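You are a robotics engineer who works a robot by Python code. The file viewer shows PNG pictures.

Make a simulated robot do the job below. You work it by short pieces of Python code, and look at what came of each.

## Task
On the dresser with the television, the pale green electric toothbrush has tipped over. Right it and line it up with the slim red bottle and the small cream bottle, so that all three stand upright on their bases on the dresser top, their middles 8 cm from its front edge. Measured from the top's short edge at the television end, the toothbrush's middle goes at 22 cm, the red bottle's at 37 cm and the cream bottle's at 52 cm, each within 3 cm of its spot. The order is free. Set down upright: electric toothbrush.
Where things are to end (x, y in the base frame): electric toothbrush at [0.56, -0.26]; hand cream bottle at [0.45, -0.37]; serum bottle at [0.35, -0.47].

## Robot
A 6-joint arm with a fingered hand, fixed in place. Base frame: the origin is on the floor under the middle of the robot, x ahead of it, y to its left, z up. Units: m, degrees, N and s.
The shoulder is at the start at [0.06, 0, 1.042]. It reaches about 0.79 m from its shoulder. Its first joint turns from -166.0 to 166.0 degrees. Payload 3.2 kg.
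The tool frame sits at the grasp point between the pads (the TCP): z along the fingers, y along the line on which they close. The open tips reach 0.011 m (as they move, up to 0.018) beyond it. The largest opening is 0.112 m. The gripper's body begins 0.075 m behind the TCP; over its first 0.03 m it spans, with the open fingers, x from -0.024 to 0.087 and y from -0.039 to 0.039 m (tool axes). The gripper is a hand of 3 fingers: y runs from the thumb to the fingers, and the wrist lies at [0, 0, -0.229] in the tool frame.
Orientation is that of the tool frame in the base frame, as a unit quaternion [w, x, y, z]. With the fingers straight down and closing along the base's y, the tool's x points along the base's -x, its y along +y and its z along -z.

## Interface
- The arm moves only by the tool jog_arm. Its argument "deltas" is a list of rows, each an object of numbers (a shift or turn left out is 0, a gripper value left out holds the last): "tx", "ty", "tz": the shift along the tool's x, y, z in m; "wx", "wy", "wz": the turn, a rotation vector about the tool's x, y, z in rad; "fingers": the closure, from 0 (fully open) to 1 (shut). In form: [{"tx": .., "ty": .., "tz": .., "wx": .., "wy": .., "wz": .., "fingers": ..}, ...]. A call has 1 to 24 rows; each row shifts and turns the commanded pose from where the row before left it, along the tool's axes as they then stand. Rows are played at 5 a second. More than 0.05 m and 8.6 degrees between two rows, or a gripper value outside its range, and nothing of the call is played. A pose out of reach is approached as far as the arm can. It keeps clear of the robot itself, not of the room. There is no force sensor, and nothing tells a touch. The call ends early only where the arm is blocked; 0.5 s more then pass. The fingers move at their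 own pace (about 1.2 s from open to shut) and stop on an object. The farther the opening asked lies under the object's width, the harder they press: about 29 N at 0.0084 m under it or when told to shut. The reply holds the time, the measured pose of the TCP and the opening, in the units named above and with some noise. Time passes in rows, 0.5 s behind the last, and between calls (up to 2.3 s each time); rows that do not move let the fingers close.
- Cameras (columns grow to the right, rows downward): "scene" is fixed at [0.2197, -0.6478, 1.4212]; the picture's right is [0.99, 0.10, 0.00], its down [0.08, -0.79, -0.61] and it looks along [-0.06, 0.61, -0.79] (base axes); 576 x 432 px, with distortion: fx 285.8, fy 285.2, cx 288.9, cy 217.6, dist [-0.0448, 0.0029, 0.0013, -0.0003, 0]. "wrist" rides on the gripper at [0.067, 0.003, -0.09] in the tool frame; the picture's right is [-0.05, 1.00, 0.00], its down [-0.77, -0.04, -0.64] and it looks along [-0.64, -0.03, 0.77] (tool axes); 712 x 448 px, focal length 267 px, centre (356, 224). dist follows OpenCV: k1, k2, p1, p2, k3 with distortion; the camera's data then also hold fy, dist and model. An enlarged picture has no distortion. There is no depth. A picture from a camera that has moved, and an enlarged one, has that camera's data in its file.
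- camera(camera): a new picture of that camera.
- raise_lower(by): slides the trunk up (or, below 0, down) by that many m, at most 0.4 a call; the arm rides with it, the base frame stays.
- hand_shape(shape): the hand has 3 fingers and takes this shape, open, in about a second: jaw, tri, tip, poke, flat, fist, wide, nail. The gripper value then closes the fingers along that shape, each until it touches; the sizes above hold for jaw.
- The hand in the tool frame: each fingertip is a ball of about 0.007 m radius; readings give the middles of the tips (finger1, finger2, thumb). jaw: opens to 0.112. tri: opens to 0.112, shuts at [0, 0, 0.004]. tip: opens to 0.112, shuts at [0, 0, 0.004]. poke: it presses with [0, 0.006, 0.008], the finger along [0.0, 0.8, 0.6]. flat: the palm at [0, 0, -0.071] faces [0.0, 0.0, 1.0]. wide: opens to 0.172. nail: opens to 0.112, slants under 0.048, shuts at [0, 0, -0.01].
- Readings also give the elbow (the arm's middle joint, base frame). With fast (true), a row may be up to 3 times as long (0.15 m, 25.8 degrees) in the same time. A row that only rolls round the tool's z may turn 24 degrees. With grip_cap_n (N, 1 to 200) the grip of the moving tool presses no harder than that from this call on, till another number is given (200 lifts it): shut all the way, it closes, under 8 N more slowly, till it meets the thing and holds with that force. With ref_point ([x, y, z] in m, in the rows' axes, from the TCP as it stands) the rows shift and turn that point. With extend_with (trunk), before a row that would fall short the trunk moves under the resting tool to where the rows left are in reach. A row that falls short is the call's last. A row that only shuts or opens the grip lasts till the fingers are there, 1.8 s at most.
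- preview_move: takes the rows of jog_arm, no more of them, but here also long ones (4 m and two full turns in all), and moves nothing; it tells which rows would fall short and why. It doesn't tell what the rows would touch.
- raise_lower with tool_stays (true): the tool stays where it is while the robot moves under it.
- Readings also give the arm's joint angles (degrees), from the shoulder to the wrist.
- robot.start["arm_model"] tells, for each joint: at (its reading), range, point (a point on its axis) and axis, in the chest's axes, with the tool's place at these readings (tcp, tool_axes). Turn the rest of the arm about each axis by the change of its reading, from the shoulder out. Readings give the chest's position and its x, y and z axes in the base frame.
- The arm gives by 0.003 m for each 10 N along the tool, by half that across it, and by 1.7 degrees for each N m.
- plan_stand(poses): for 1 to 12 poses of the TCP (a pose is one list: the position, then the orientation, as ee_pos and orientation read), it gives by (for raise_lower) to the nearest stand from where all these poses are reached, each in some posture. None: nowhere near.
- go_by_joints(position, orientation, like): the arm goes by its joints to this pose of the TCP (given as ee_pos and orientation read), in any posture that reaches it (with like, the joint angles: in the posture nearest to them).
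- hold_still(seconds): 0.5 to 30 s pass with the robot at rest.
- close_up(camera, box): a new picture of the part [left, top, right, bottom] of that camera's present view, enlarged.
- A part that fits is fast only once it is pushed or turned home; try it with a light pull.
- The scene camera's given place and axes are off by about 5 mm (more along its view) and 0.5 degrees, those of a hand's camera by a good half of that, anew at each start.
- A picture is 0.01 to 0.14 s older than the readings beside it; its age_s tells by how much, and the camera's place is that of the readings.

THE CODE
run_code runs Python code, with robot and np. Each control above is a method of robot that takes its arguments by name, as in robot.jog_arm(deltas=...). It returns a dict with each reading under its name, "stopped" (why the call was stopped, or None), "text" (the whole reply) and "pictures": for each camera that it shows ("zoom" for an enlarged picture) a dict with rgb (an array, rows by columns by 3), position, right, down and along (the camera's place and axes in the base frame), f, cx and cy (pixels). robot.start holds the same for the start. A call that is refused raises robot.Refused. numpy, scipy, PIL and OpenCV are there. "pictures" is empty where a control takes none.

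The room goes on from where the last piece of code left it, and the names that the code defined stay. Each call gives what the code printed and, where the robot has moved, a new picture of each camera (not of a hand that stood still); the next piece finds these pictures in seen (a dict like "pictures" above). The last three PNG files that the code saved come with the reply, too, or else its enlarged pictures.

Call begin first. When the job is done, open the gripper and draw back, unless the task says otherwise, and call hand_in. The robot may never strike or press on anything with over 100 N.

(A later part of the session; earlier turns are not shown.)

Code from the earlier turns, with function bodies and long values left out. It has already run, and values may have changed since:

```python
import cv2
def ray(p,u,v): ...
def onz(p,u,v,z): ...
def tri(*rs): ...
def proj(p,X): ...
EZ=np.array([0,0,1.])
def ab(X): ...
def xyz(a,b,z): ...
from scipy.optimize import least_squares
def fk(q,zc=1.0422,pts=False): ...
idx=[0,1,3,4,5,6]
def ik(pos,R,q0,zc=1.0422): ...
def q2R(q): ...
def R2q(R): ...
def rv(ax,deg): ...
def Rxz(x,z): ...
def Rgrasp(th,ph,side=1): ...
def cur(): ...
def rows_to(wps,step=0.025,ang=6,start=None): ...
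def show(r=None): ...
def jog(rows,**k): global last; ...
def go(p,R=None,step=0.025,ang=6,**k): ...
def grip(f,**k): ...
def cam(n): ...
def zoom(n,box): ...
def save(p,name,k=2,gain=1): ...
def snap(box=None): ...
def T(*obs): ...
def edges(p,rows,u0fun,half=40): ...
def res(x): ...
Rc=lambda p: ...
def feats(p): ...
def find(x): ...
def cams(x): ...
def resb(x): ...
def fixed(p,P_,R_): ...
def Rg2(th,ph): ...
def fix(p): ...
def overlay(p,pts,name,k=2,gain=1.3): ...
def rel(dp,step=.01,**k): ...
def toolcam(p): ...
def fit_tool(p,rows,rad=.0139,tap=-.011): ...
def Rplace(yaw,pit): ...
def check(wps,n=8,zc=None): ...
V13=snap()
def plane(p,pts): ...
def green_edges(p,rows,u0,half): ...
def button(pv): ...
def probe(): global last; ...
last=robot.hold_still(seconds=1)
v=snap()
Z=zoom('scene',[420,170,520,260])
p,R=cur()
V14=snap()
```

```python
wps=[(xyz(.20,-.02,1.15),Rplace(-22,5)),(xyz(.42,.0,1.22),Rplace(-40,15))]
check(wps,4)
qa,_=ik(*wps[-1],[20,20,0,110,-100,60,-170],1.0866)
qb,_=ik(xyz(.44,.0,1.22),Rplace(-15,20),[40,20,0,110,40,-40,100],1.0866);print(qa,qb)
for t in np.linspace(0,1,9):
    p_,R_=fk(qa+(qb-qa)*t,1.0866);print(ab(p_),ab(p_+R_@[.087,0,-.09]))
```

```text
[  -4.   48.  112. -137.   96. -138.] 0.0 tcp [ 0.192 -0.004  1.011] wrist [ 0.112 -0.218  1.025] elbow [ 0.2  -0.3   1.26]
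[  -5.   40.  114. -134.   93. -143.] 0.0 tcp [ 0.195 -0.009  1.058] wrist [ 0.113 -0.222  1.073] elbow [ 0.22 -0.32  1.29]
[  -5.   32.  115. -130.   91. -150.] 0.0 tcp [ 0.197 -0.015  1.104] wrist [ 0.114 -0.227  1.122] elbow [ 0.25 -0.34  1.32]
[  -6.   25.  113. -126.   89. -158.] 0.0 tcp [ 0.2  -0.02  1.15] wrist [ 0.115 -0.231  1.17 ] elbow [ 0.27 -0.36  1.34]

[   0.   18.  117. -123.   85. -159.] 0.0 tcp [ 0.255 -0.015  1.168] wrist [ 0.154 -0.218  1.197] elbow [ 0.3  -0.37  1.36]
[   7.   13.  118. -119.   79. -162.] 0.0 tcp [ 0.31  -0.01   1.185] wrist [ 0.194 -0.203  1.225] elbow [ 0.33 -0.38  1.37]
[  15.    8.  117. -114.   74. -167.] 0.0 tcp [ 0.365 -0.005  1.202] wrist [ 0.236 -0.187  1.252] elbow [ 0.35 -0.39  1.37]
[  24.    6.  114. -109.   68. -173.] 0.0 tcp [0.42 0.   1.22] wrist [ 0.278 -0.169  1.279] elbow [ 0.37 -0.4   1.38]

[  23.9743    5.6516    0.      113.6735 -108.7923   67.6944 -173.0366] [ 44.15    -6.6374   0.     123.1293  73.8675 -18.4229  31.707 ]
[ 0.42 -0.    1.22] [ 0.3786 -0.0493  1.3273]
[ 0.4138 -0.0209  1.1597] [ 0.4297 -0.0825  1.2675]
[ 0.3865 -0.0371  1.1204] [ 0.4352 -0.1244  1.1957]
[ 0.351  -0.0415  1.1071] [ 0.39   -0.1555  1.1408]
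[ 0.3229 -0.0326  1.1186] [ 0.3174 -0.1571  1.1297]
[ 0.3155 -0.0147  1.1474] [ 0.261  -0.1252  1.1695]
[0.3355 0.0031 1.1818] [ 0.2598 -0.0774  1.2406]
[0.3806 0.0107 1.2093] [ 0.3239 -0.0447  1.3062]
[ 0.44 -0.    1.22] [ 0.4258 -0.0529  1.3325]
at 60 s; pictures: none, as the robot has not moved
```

```python
wps=[(xyz(.20,-.02,1.15),Rplace(-22,5)),(xyz(.43,-.01,1.19),Rplace(-33,12))]
rows=rows_to(wps,step=.03);print(robot.preview_move(deltas=rows)['text'])
jog(rows);show()
pb,Rb=xyz(.44,-.01,1.18),Rplace(-10,10)
qb,_=ik(pb,Rb,[40,20,0,110,40,-40,100],1.0866);print(qb)
qa=np.array(last['joint angles'])
for t in np.linspace(0,1,9):
    p_,R_=fk(qa+(qb-qa)*t,1.0866);print(ab(p_),ab(p_+R_@[.087,0,-.09]))
```

```text
every row is in reach
fingertips at the last pose, as now bent (base frame): [[0.296, -0.361, 1.2], [0.295, -0.357, 1.181], [0.396, -0.336, 1.19]]
t 63.3 pos [0.3426, -0.3443, 1.1926] ab [ 0.4318 -0.0128  1.1926] w 0.0882 q [28.1, 1.9, 0.0, 128.0, -125.0, 60.6, -154.1] zc 1.0866 stopped None
[ 48.2708  -2.9856   0.     138.8846  22.152  -42.2536  93.0445]
[ 0.4316 -0.013   1.193 ] [ 0.3938 -0.0724  1.2965]
[ 0.4343 -0.0326  1.1329] [ 0.4522 -0.1022  1.2353]
[ 0.4184 -0.0511  1.0878] [ 0.4659 -0.1444  1.1564]
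[ 0.3915 -0.0611  1.063 ] [ 0.4247 -0.1786  1.0909]
[ 0.3649 -0.0587  1.0603] [ 0.3508 -0.1828  1.0688]
[ 0.3503 -0.045   1.0771] [ 0.2892 -0.1517  1.1005]
[ 0.3567 -0.026   1.1078] [ 0.2805 -0.1044  1.1688]
[ 0.3876 -0.0111  1.1446] [ 0.3349 -0.0734  1.2395]
[ 0.44 -0.01  1.18] [ 0.4272 -0.0824  1.2813]
at 63 s; pictures: scene, wrist
```

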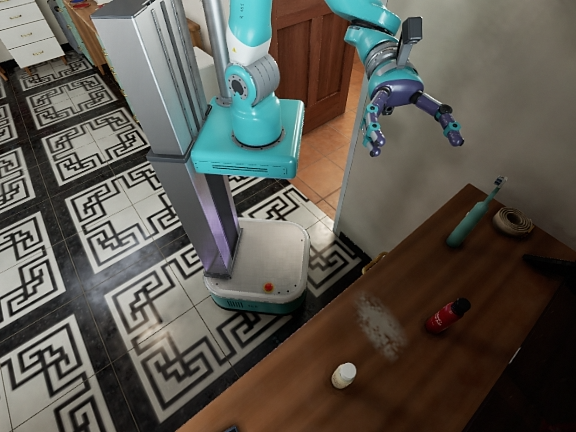

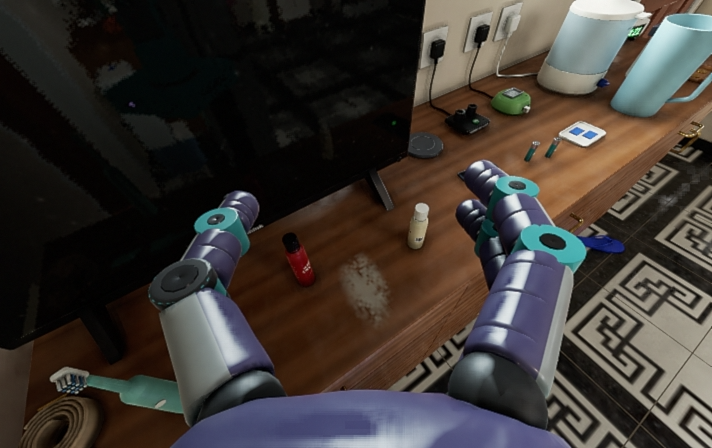

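```python
V15=snap()
try:
    last=robot.go_by_joints(position=[float(k) for k in pb],orientation=R2q(Rb),like=[float(k) for k in qb]);show()
except robot.Refused as ex: print('refused',ex)
```

```text
t 67.3 pos [0.3378, -0.3514, 1.1793] ab [ 0.4402 -0.0112  1.1793] w 0.0883 q [48.2, -3.2, 0.0, 138.9, 22.5, -42.0, 92.9] zc 1.0866 stopped None
at 67 s; pictures: scene, wrist
```

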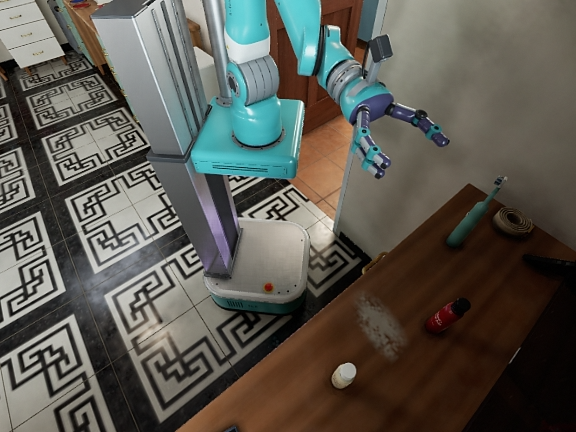

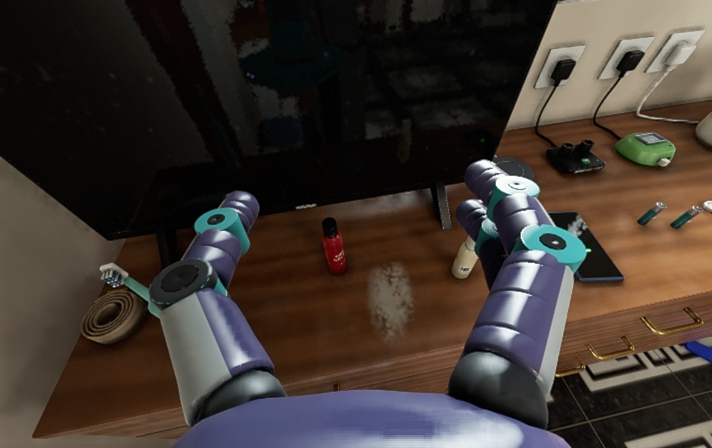

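```python
wps=[(xyz(.50,.03,1.0),Rplace(-5,10))]
check(wps,4)
jog(rows_to(wps,step=.025));show();last=robot.hold_still(seconds=.5)
V16=snap();save(V16,'w1.png',2,1.3)
go(xyz(.415,.06,.94),Rplace(0,10),step=.02);last=robot.hold_still(seconds=.5)
V17=snap();save(V17,'w2.png',2,1.3)
```

```text
[ 53.   6. 141.  16. -55. 104.] 0.0 tcp [ 0.455 -0.001  1.134] wrist [ 0.421 -0.223  1.175] elbow [ 0.4  -0.39  1.38]
[ 57.  17. 141.  13. -68. 111.] 0.0 tcp [0.47  0.009 1.09 ] wrist [ 0.441 -0.214  1.13 ] elbow [ 0.41 -0.34  1.36]
[ 61.  28. 139.  12. -79. 115.] 0.0 tcp [0.485 0.02  1.045] wrist [ 0.461 -0.204  1.085] elbow [ 0.44 -0.29  1.33]
[ 64.  39. 134.  11. -87. 117.] 0.0 tcp [0.5  0.03 1.  ] wrist [ 0.48  -0.194  1.04 ] elbow [ 0.46 -0.26  1.3 ]

t 69.4 pos [0.3263, -0.4212, 0.9995] ab [0.4977 0.0301 0.9995] w 0.0883 q [64.2, 39.0, 0.0, 134.1, 10.9, -87.1, 117.0] zc 1.0866 stopped None
t 71.5 pos [0.407, -0.3889, 0.9416] ab [0.4178 0.0643 0.9416] w 0.0883 q [50.9, 52.2, 0.0, 126.2, 22.1, -94.2, 118.5] zc 1.0866 stopped None
   err mm [ 1.  -5.   1.6] deg [-0.16 -0.2   0.28]
at 72 s; pictures: scene, wrist, w1.png, w2.png
```

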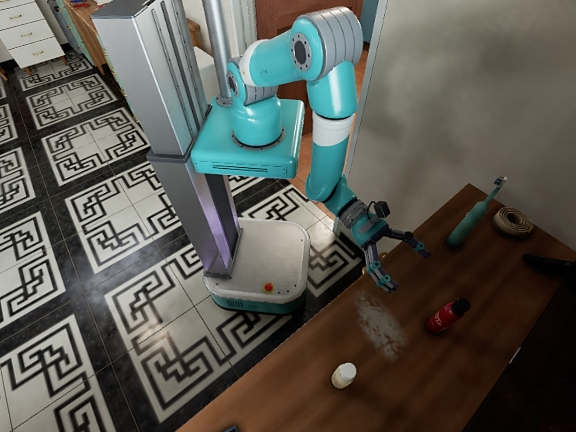

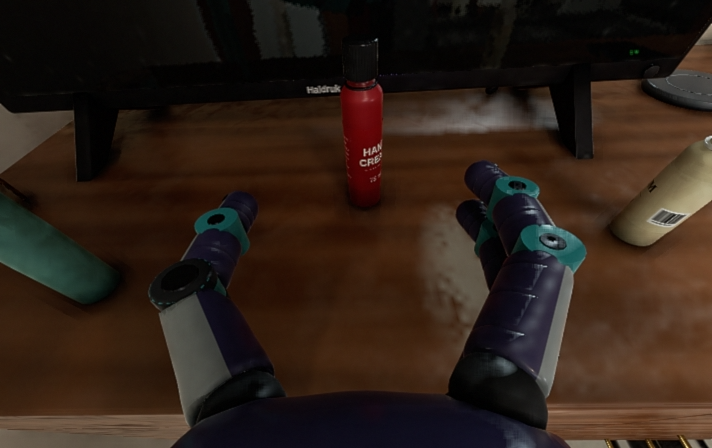

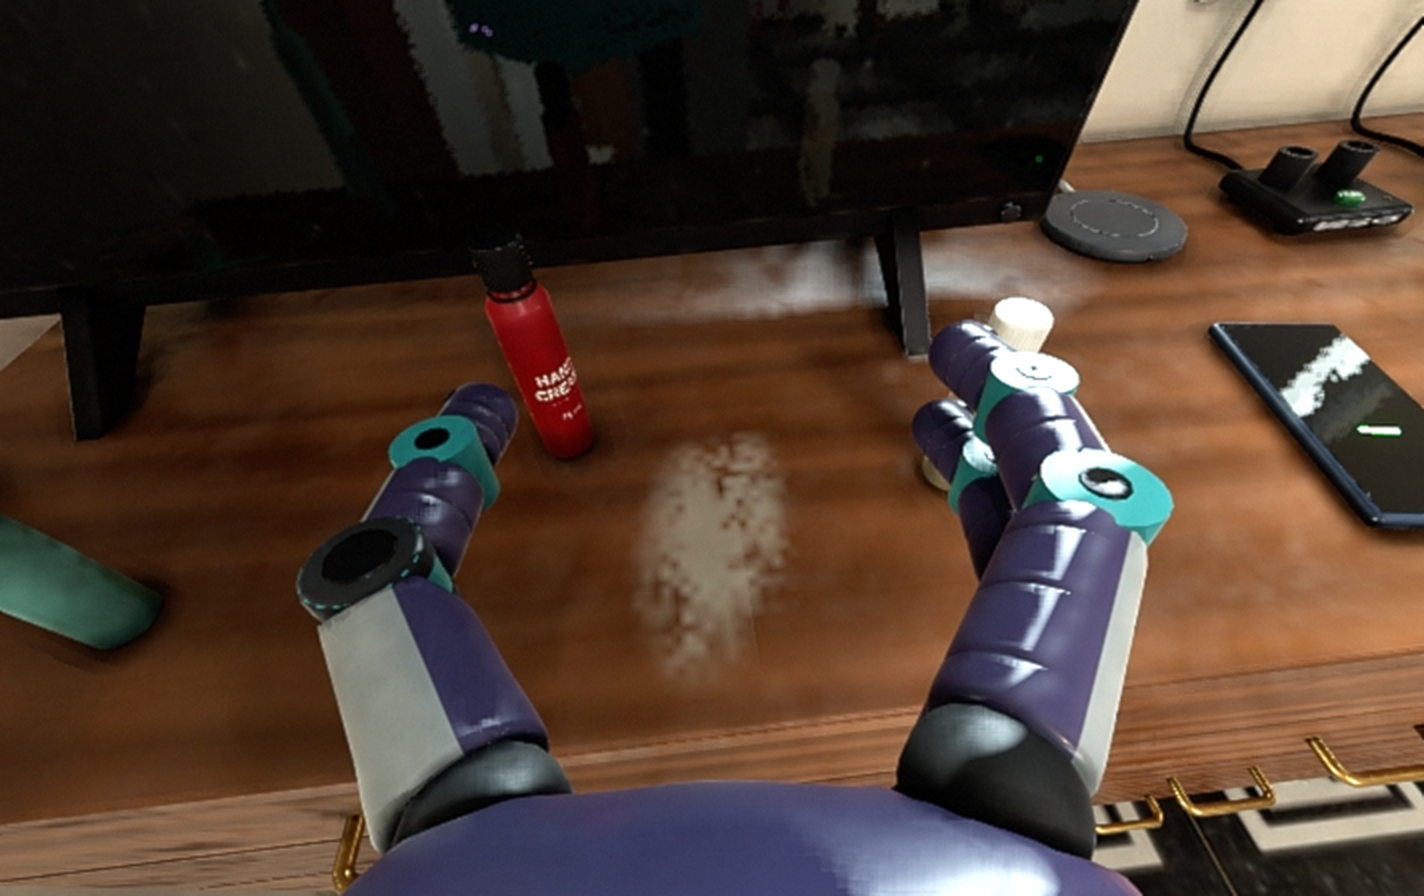

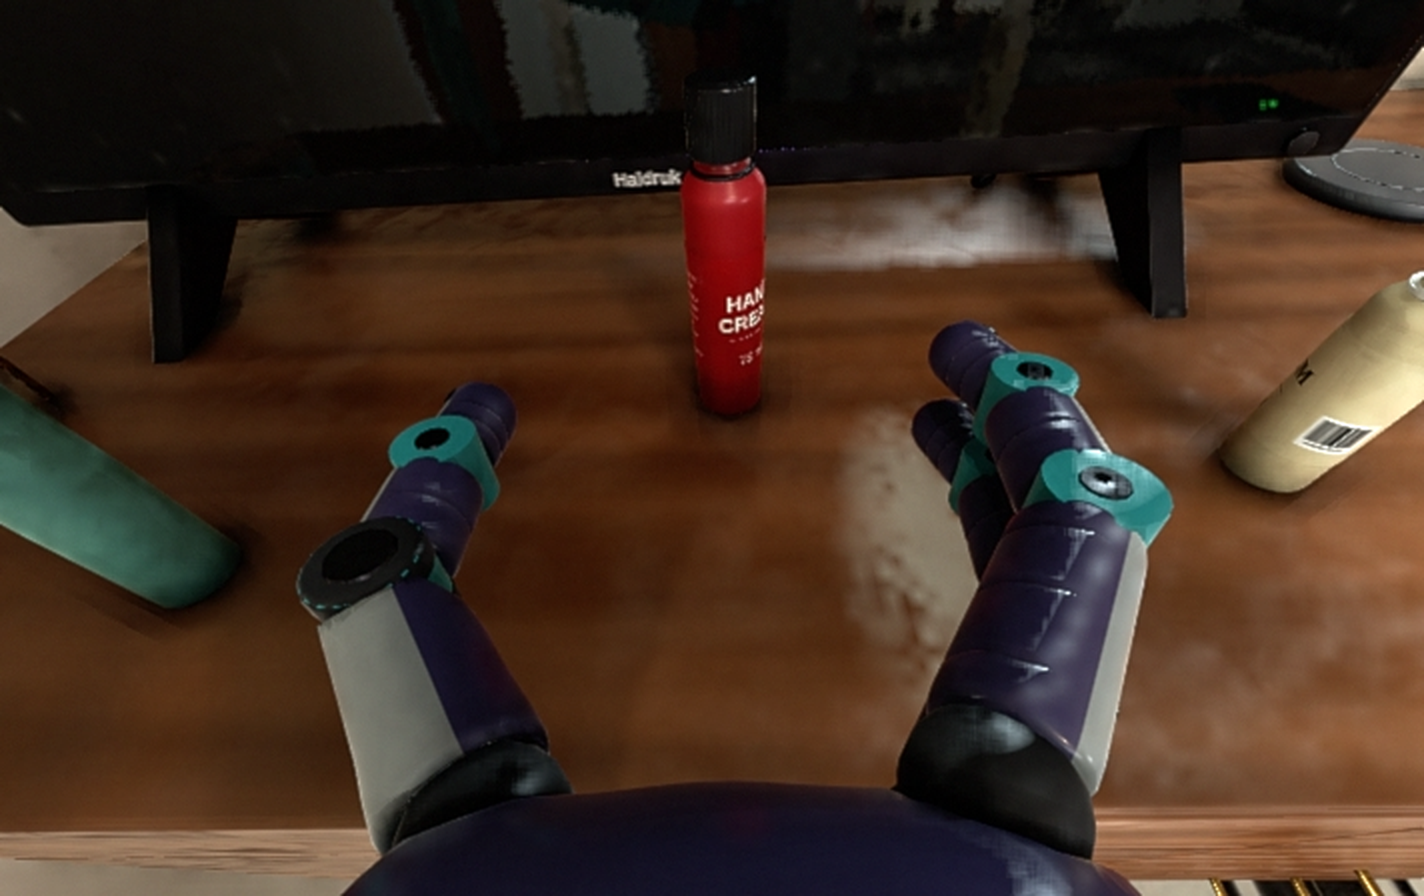

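```python
def vfit(obs,x0):
    rs=[ray(fix(p),u/2-.25,v/2-.25) for p,pts in obs for u,v in pts]
    def f(x):
        P=xyz(x[0],x[1],0);return [abs((o-P)@np.cross(d,EZ))/np.linalg.norm(np.cross(d,EZ))-x[2] for o,d in rs]
    r=least_squares(f,x0);print(r.x,(r.fun*1000).round(1));return r.x
red=vfit([(V17,[(683,210),(697,390),(766,205),(760,390)]),(V16,[(489,320),(543,440),(553,305),(591,430)]),(V14,[(986,170),(949,305),(1042,175),(994,310)]),(V13,[(1052,230),(996,385),(1126,228),(1050,395)])],[.415,.163,.016])
crm=vfit([(V17,[(1222,452),(1372,298),(1305,485),(1424,375)]),(V14,[(1248,280),(1316,178),(1302,288),(1378,185)]),(V15,[(817,484),(826,440),(845,487),(857,443)])],[.625,.113,.016])
tb=vfit([(V17,[(0,385),(238,545),(0,528),(160,605)]),(V14,[(678,220),(697,485),(756,220),(760,485)]),(V16,[(0,516),(160,595),(0,612),(95,646)])],[.22,.08,.014])
def hgt(p,u,v,c):
    o,d=ray(fix(p),u/2,v/2);t=((xyz(c[0],c[1],0)-o)[:2]@d[:2])/(d[:2]@d[:2]);return (o+d*t)[2]
print('red top',hgt(V17,722,78,red),'shoulder',hgt(V17,724,190,red))
print('cream top',hgt(V14,1388,120,crm),'shoulder',hgt(V14,1347,180,crm))
print('base rim',ab(onz(fix(V17),365,208,.850)),ab(onz(fix(V17),350,413,.850)))
```

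```text
[0.4221 0.1638 0.0138] [ 1.4  2.4 -0.8 -1.1 -0.5 -1.3  1.7  0.8 -1.  -0.8  1.7  0.4  0.3 -0.7
 -1.5 -0.9]
[0.6301 0.1135 0.0129] [ 0.9  3.  -1.2 -5.3 -0.2 -0.5  1.8  1.7 -1.3 -1.9  1.4  1.8]
[0.2193 0.0794 0.0137] [-1.5  0.1  1.7  0.7 -1.6  0.8 -1.6  0.8  0.4  1.7 -0.4 -1.3]
red top 0.9750899955640228 shoulder 0.9434883691198921
cream top 0.9518421360638125 shoulder 0.9207623305221359
base rim [0.4208 0.1499 0.85  ] [ 0.4093 -0.0005  0.85  ]
at 72 s; pictures: none, as the robot has not moved
```

```python
RR=Rplace(0,8)
GR=xyz(.421,.164,.915)
grip(.35)
go(GR-RR[:,2]*.04,RR,step=.015);last=robot.hold_still(seconds=.5)
v=snap()
def red_off(v,rows):
    im=v['rgb'].astype(float);g=(im[...,0]-2.6*im[...,1]);o=[]
    for r_ in rows:
        m=np.nonzero(g[r_,300:420]>10)[0]+300
        if len(m)>10:
            pc=toolcam(v);d1=ray(pc,m.min()-.5,r_)[1];d2=ray(pc,m.max()+.5,r_)[1];o.append((r_,m.min(),m.max()))
    return o
print(red_off(v,range(40,260,20)))
overlay(fix(v),[xyz(.421+k*.0138,.164,z) for z in (.85,.88,.915,.94) for k in (-1,0,1)],'w.png')
```

```text
t 73.3 pos [0.4068, -0.3889, 0.9417] ab [0.418  0.0641 0.9417] w 0.0714 q [51.0, 52.2, 0.0, 126.3, 21.9, -94.1, 118.4] zc 1.0866 stopped None
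[[0.0109, 0.042, 0.0032], [-0.0103, 0.0415, 0.0046], [-0.0007, -0.0443, 0.0034]]
t 74.7 pos [0.4444, -0.4316, 0.9203] ab [0.4216 0.1209 0.9203] w 0.0715 q [50.5, 60.0, 0.0, 109.7, 18.9, -85.2, 115.8] zc 1.0866 stopped None
   err mm [-2.9  2.  -0.3] deg [0.05 0.05 0.16]
[(100, np.int64(328), np.int64(382)), (120, np.int64(325), np.int64(382)), (140, np.int64(328), np.int64(381)), (160, np.int64(330), np.int64(382)), (180, np.int64(332), np.int64(375)), (200, np.int64(334), np.int64(381)), (220, np.int64(337), np.int64(381)), (240, np.int64(342), np.int64(380))]
at 75 s; pictures: scene, wrist, w.png
```

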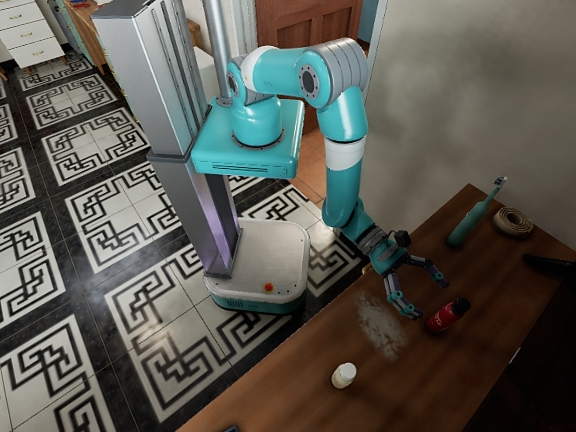

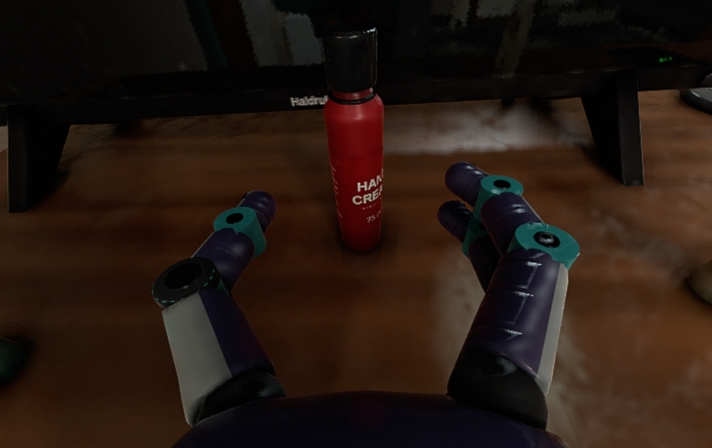

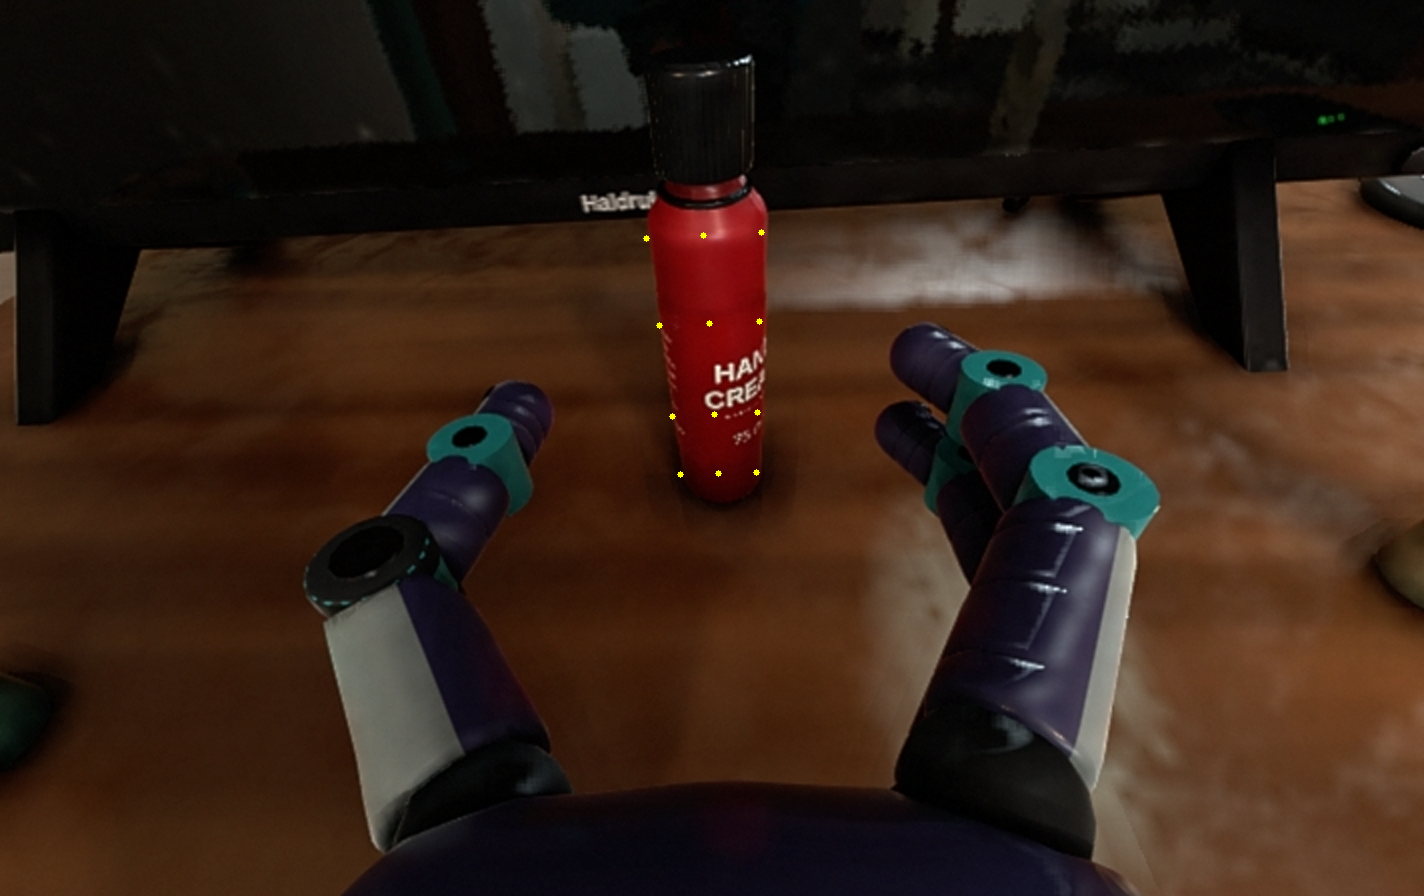

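```python
jog([{'tz':.01}]*4+[{'fingers':.55}]);show();last=robot.hold_still(seconds=.5)
v=snap();print(red_off(v,range(40,300,20)))
p,R=cur();print('axis in tool',R.T@(xyz(.422,.164,p[2])-p))
overlay(fix(v),[xyz(.422+k*.0138,.164,z) for z in (.85,.88,.915,.94) for k in (-1,0,1)],'w.png')
Z=zoom('scene',[390,265,490,345]);save(Z,'s.png',2,1.5)
```

```text
t 77.7 pos [0.4723, -0.4584, 0.9151] ab [0.4208 0.1596 0.9151] w 0.0491 q [49.8, 63.6, 0.0, 98.7, 15.9, -75.9, 112.9] zc 1.0866 stopped None
[(140, np.int64(317), np.int64(393)), (160, np.int64(319), np.int64(392)), (180, np.int64(322), np.int64(418)), (200, np.int64(324), np.int64(391)), (220, np.int64(330), np.int64(387)), (240, np.int64(333), np.int64(379)), (260, np.int64(334), np.int64(389)), (280, np.int64(311), np.int64(387))]
axis in tool [0.0006 0.0012 0.0044]
at 78 s; pictures: scene, wrist, w.png, s.png
```

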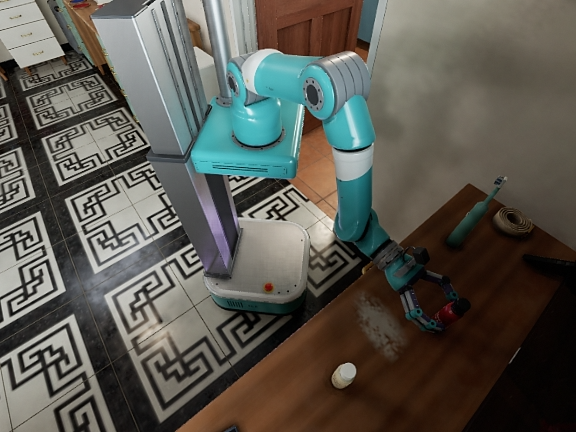

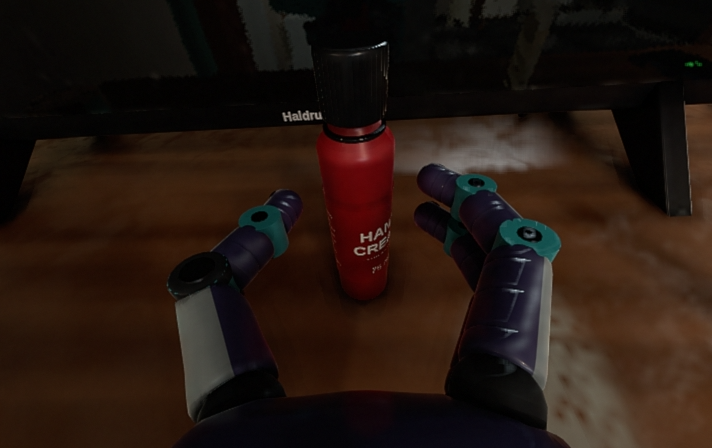

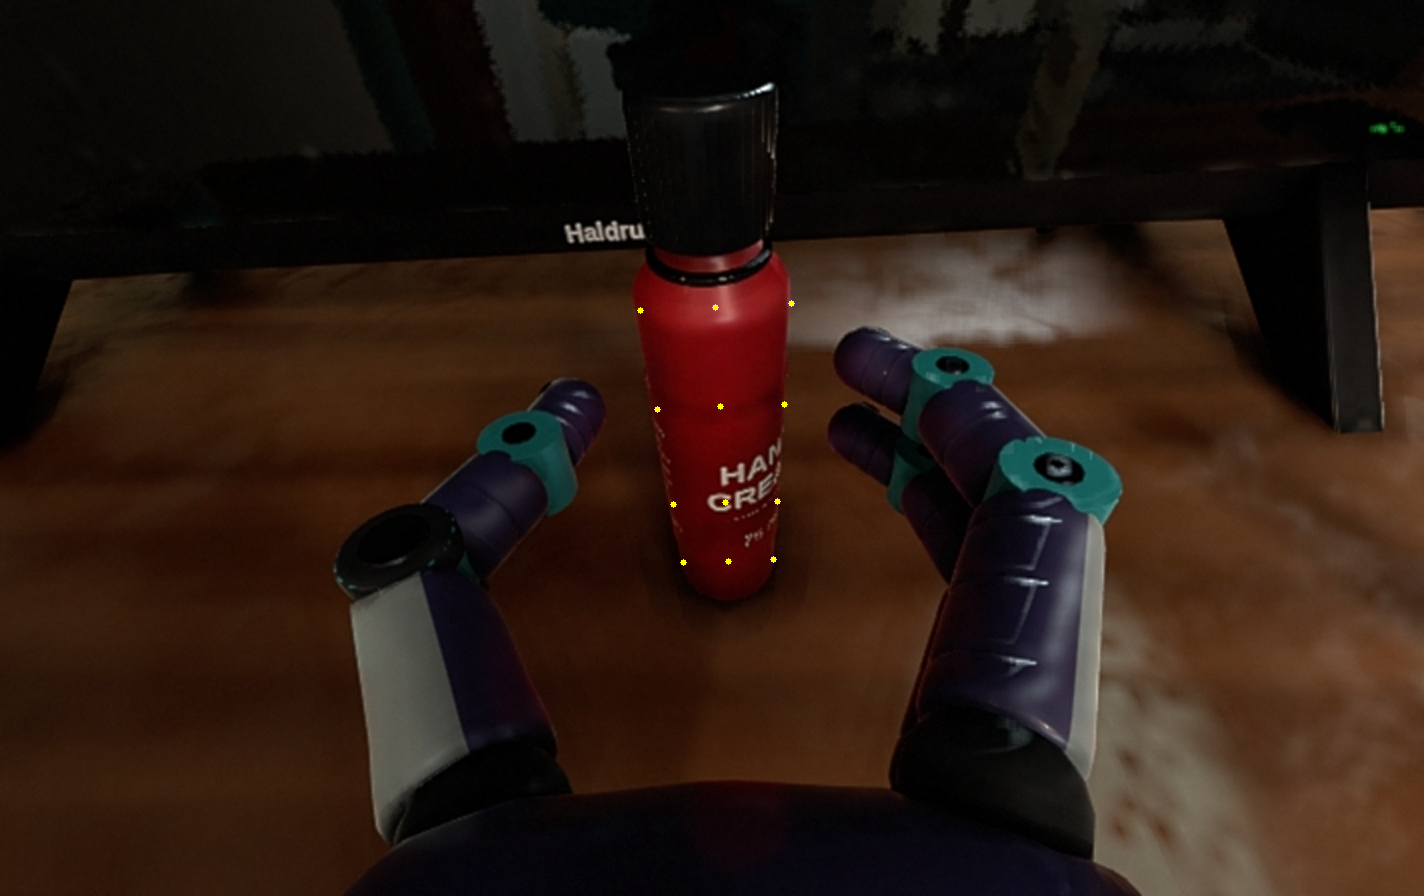

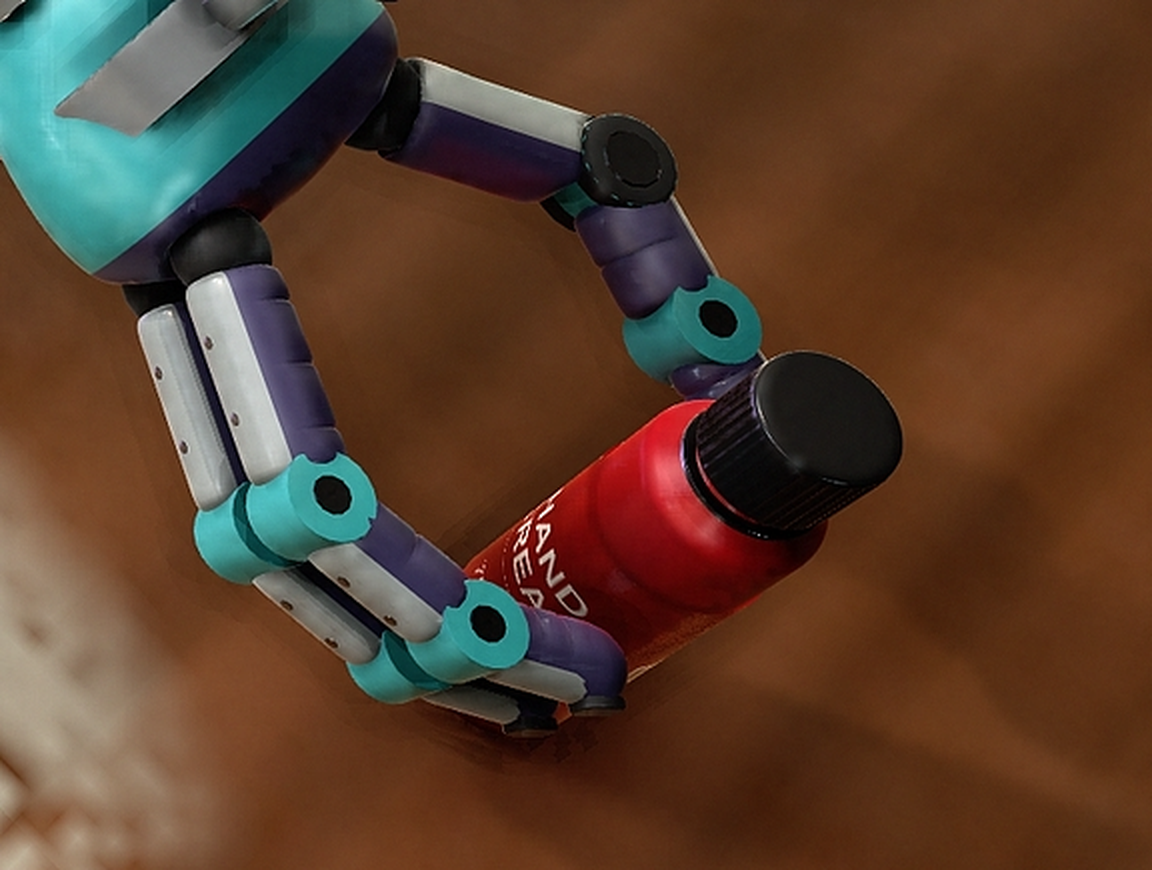

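```python
jog([{'tz':.001,'fingers':.65},{'fingers':.7}])
grip(1.0,grip_cap_n=15);last=robot.hold_still(seconds=.5);show()
pr,Rr=cur();va=snap()
rel([0,0,.02],.006);last=robot.hold_still(seconds=.5)
vb=snap();save(va,'w0.png',2,1.5);save(vb,'w1.png',2,1.5)
```

```text
t 80.8 pos [0.4741, -0.4613, 0.9159] ab [0.4216 0.1629 0.9159] w 0.024 q [49.9, 63.9, 0.0, 98.3, 15.7, -75.7, 112.9] zc 1.0866 stopped None
[[0.0097, 0.0161, 0.0044], [-0.01, 0.0168, 0.0041], [0.0005, -0.0185, 0.0025]]
t 81.3 pos [0.4741, -0.4612, 0.9159] ab [0.4215 0.1628 0.9159] w 0.0238 q [49.9, 63.9, 0.0, 98.3, 15.7, -75.7, 112.9] zc 1.0866 stopped None
t 82.5 pos [0.4737, -0.4598, 0.934] ab [0.4208 0.1616 0.934 ] w 0.0238 q [49.8, 60.6, 0.0, 100.2, 15.2, -73.9, 112.4] zc 1.0866 stopped None
at 83 s; pictures: scene, wrist, w0.png, w1.png
```

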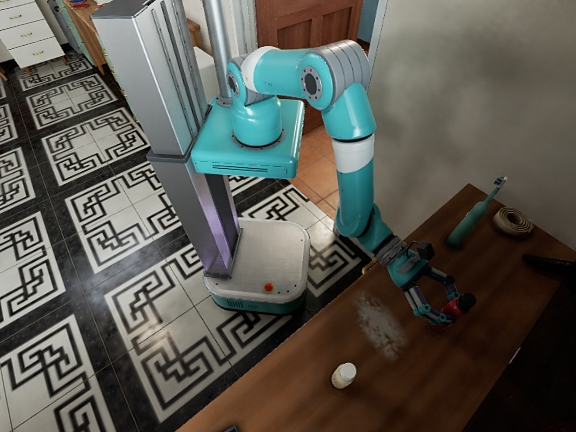

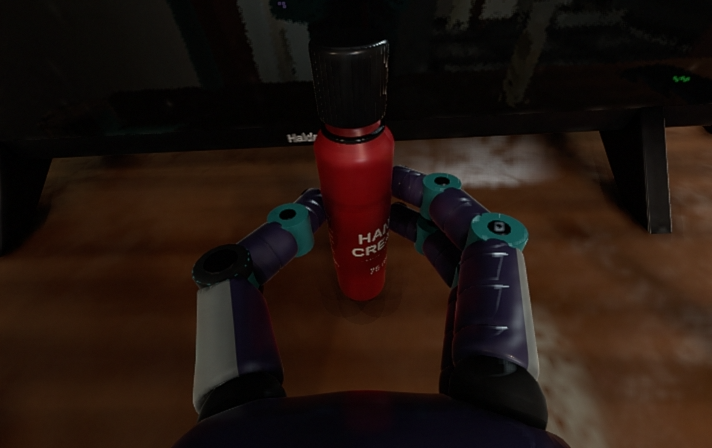

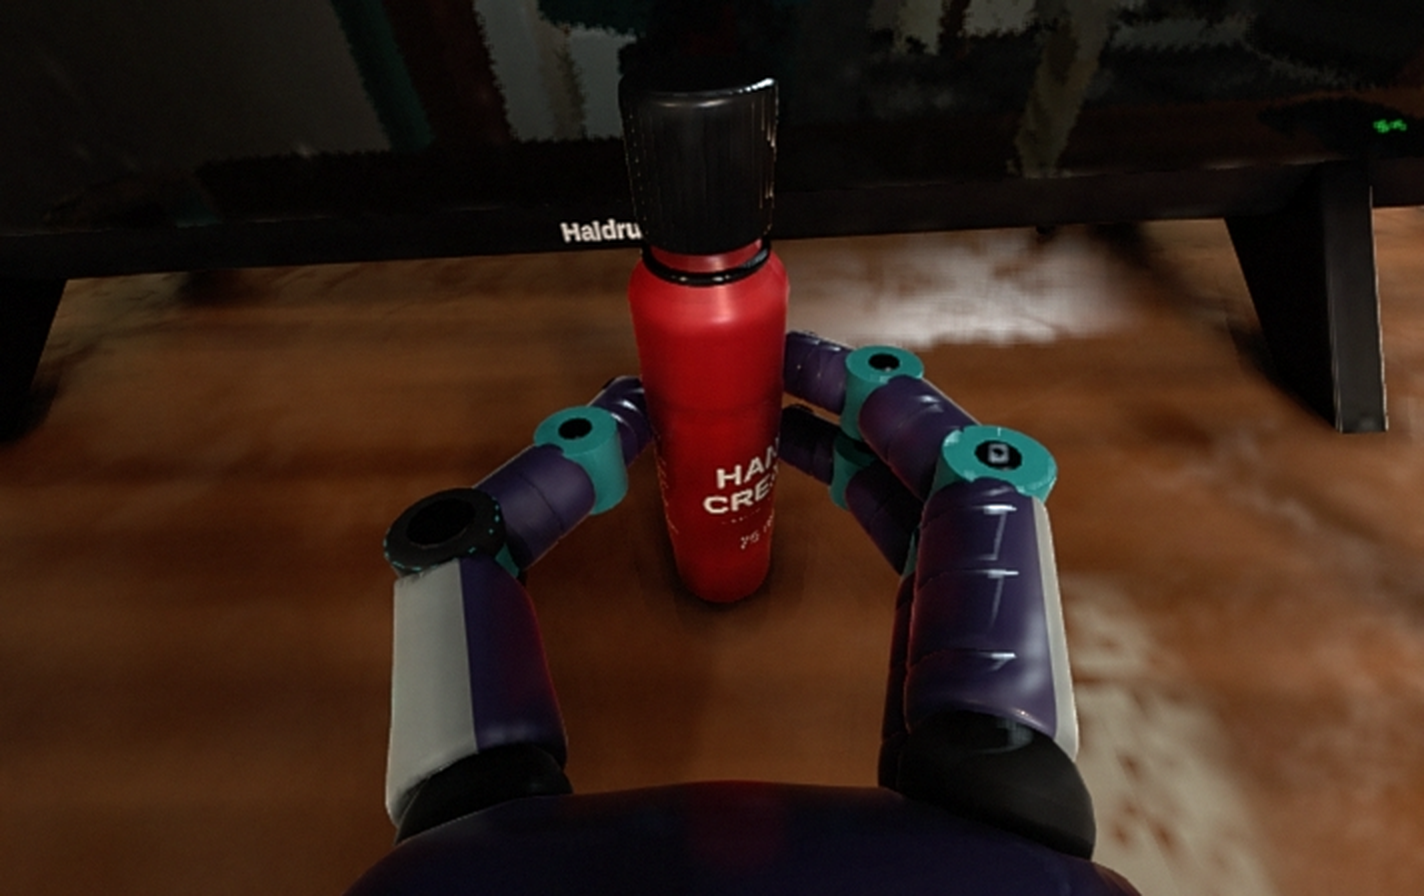

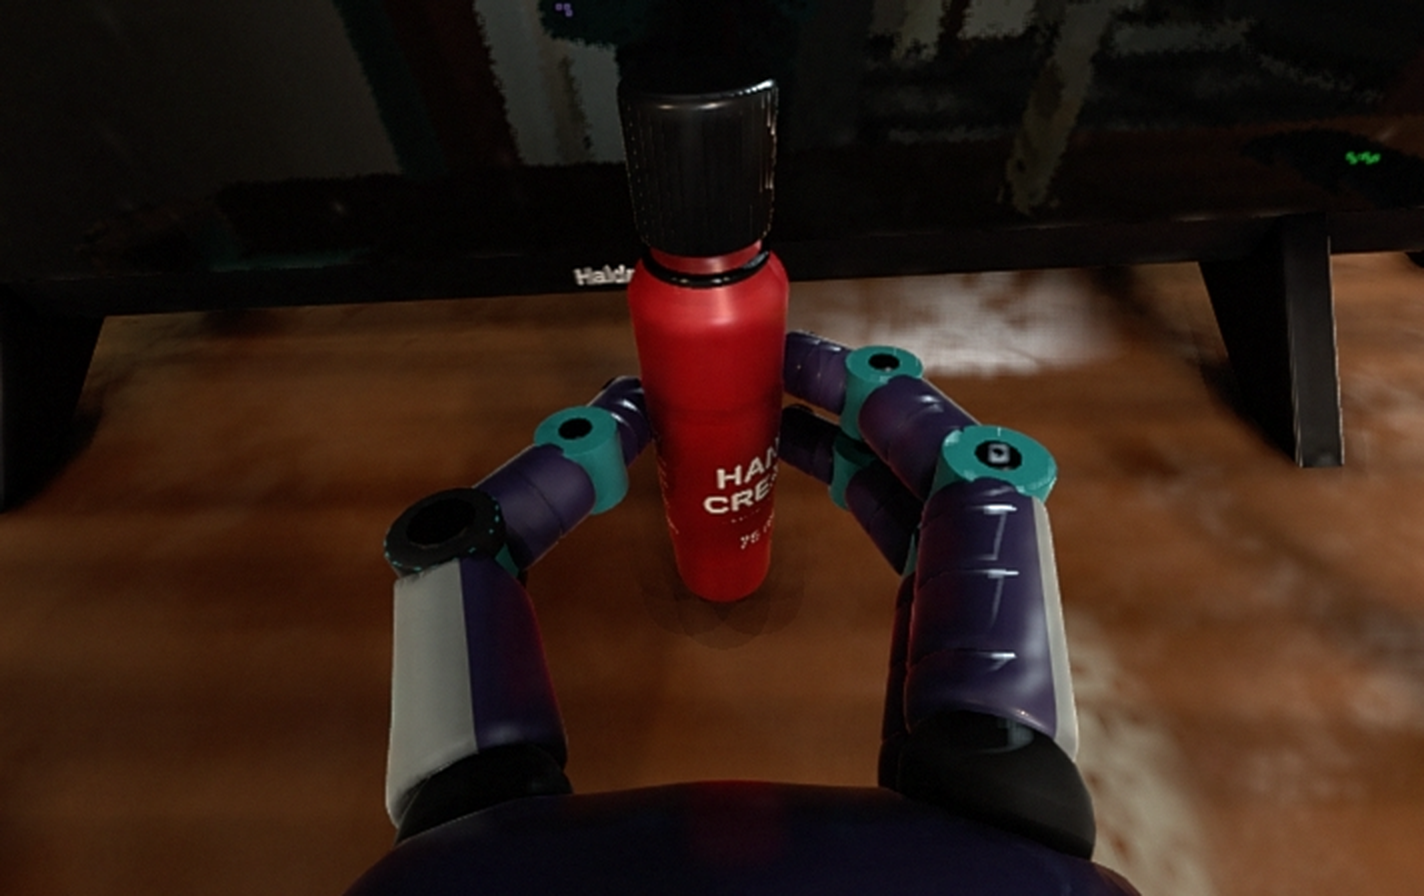

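```python
p,R=cur()
jog(rows_to([(xyz(.371,.078,.935),R),(xyz(.371,.078,.920),R)],step=.012));show()
def shift(v0,v1,box):
    l,t,r_,b=box
    a=cv2.cvtColor(v0['rgb'],cv2.COLOR_RGB2GRAY).astype(np.float32)[t:b,l:r_];c=cv2.cvtColor(v1['rgb'],cv2.COLOR_RGB2GRAY).astype(np.float32)[t:b,l:r_]
    w=np.eye(2,3,dtype=np.float32)
    try: cc,w=cv2.findTransformECC(a,c,w,cv2.MOTION_TRANSLATION)
    except Exception: return None
    return w[:,2].round(2),round(cc,3)
def probe2(ref,box):
    global last
    last=robot.hold_still(seconds=.5);v=snap();R=cur()[1]
    print('z',last['ee_pos'],'pitch',np.degrees(R[2,2]).round(2),'shift',shift(ref,v,box),last['gripper_width']);return v
bx=(345,228,384,276)
v0=probe2(vb,bx)
for i in range(4):
    if last['ee_pos'][2]<pr[2]+.0003: break
    p,R=cur();jog(rows_to([(p-[0,0,.0015],R)]));v=probe2(v0,bx)
```

```text
t 85.5 pos [0.4503, -0.3644, 0.9203] ab [0.3699 0.0776 0.9203] w 0.0237 q [41.7, 58.3, 0.0, 120.8, 32.9, -97.3, 119.5] zc 1.0866 stopped None
z [0.4502, -0.3644, 0.9201] pitch -8.05 shift (array([-0.27,  0.09], dtype=float32), 0.992) 0.0237
z [0.4501, -0.3654, 0.9187] pitch -8.04 shift (array([0.01, 0.02], dtype=float32), 0.999) 0.0237
z [0.4513, -0.3638, 0.9168] pitch -8.12 shift (array([-0.  ,  0.03], dtype=float32), 0.999) 0.0237
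z [0.4499, -0.3648, 0.9155] pitch -8.12 shift (array([0.01, 0.01], dtype=float32), 0.999) 0.0237
at 89 s; pictures: scene, wrist
```

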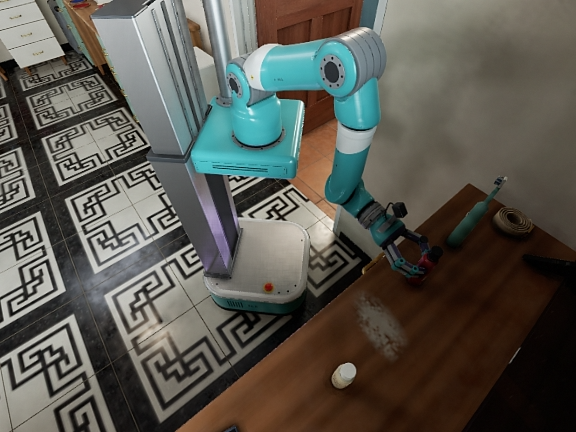

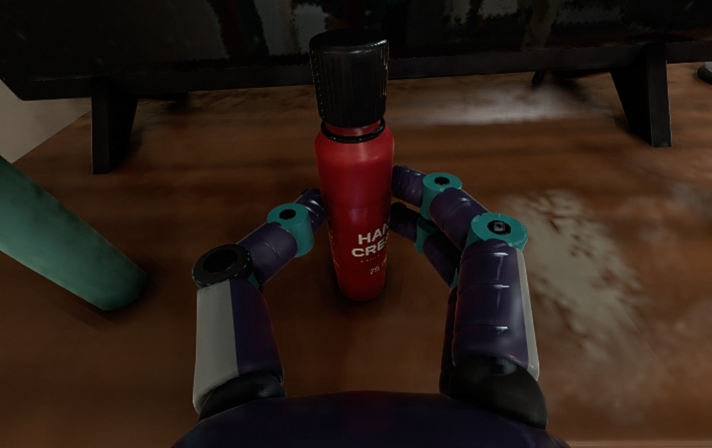

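```python
for i in range(3):
    p,R=cur();jog(rows_to([(p-[0,0,.001],R)]));v=probe2(v0,bx)
    sh=shift(v0,v,bx)
    if sh is None or np.abs(sh[0]).max()>.12: break
```

```text
z [0.4507, -0.366, 0.9145] pitch -8.05 shift (array([-0.19, -0.2 ], dtype=float32), 0.993) 0.0237
at 90 s; pictures: scene, wrist
```

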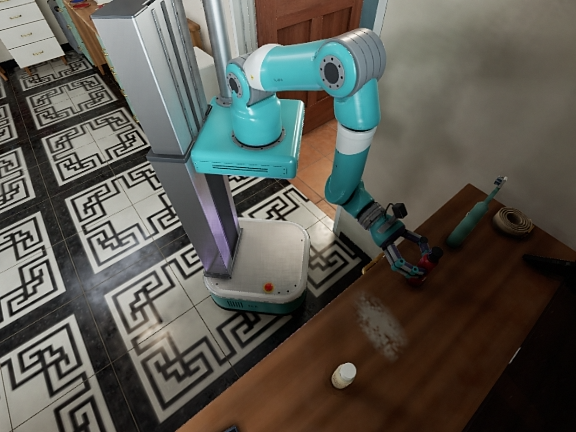

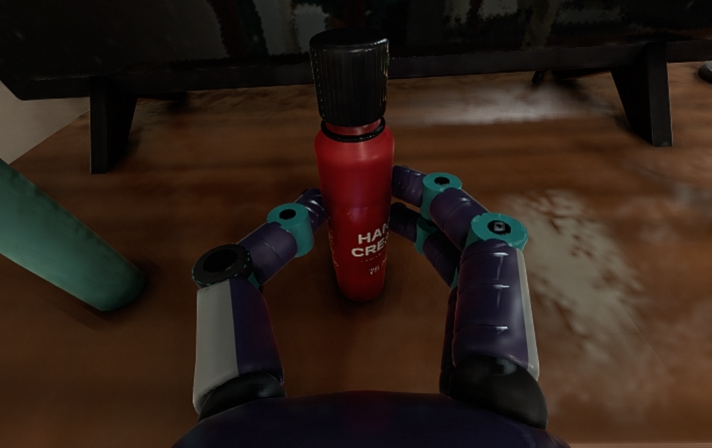

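```python
jog([{'fingers':f} for f in (.84,.81,.78,.75,.72,.68,.62,.5,.4)]);show()
last=robot.hold_still(seconds=.7);v=snap();print(shift(v0,v,bx))
p,R=cur()
RC_=Rplace(-5,14)
wps=[(p-R[:,2]*.03,R),(xyz(.375,.015,.955),R)]
jog(rows_to(wps,step=.012));show();V20=snap();save(V20,'w0.png',2,1.4)
wps=[(xyz(.55,.02,.955),RC_),(xyz(.625,.05,.92),RC_)]
check(wps,2)
jog(rows_to(wps,step=.02));show();last=robot.hold_still(seconds=.5)
V21=snap();overlay(fix(V21),[xyz(.630+k*.0138,.1135,z) for z in (.85,.875,.898,.92) for k in (-1,0,1)],'w.png')
```

```text
t 93.4 pos [0.4506, -0.3661, 0.9144] ab [0.3709 0.079  0.9144] w 0.0666 q [41.8, 59.3, 0.0, 120.1, 32.8, -97.6, 119.7] zc 1.0866 stopped None
(array([-2.03, -0.44], dtype=float32), 0.968)
t 96.1 pos [0.403, -0.3206, 0.9541] ab [0.3724 0.0132 0.9541] w 0.0668 q [41.6, 50.1, 0.0, 138.4, 38.8, -110.1, 126.1] zc 1.0866 stopped None
[  59.   48.  137.   19. -100.  120.] 0.0 tcp [0.461 0.017 0.955] wrist [ 0.452 -0.208  0.998] elbow [ 0.45 -0.22  1.26]
[ 74.  46. 129.  -0. -85. 117.] 0.0 tcp [0.55  0.02  0.955] wrist [ 0.531 -0.201  1.01 ] elbow [ 0.5  -0.25  1.27]

[ 79.  51. 120.  -7. -81. 118.] 0.0 tcp [0.587 0.035 0.938] wrist [ 0.568 -0.186  0.993] elbow [ 0.53 -0.25  1.25]
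[ 82.  56. 110. -13. -77. 119.] 0.0 tcp [0.625 0.05  0.92 ] wrist [ 0.606 -0.171  0.975] elbow [ 0.55 -0.25  1.22]

t 99.3 pos [0.2502, -0.5256, 0.92] ab [0.6254 0.0501 0.92  ] w 0.0668 q [82.3, 56.3, 0.0, 110.0, -13.4, -76.1, 119.3] zc 1.0866 stopped None
at 100 s; pictures: scene, wrist, w0.png, w.png
```

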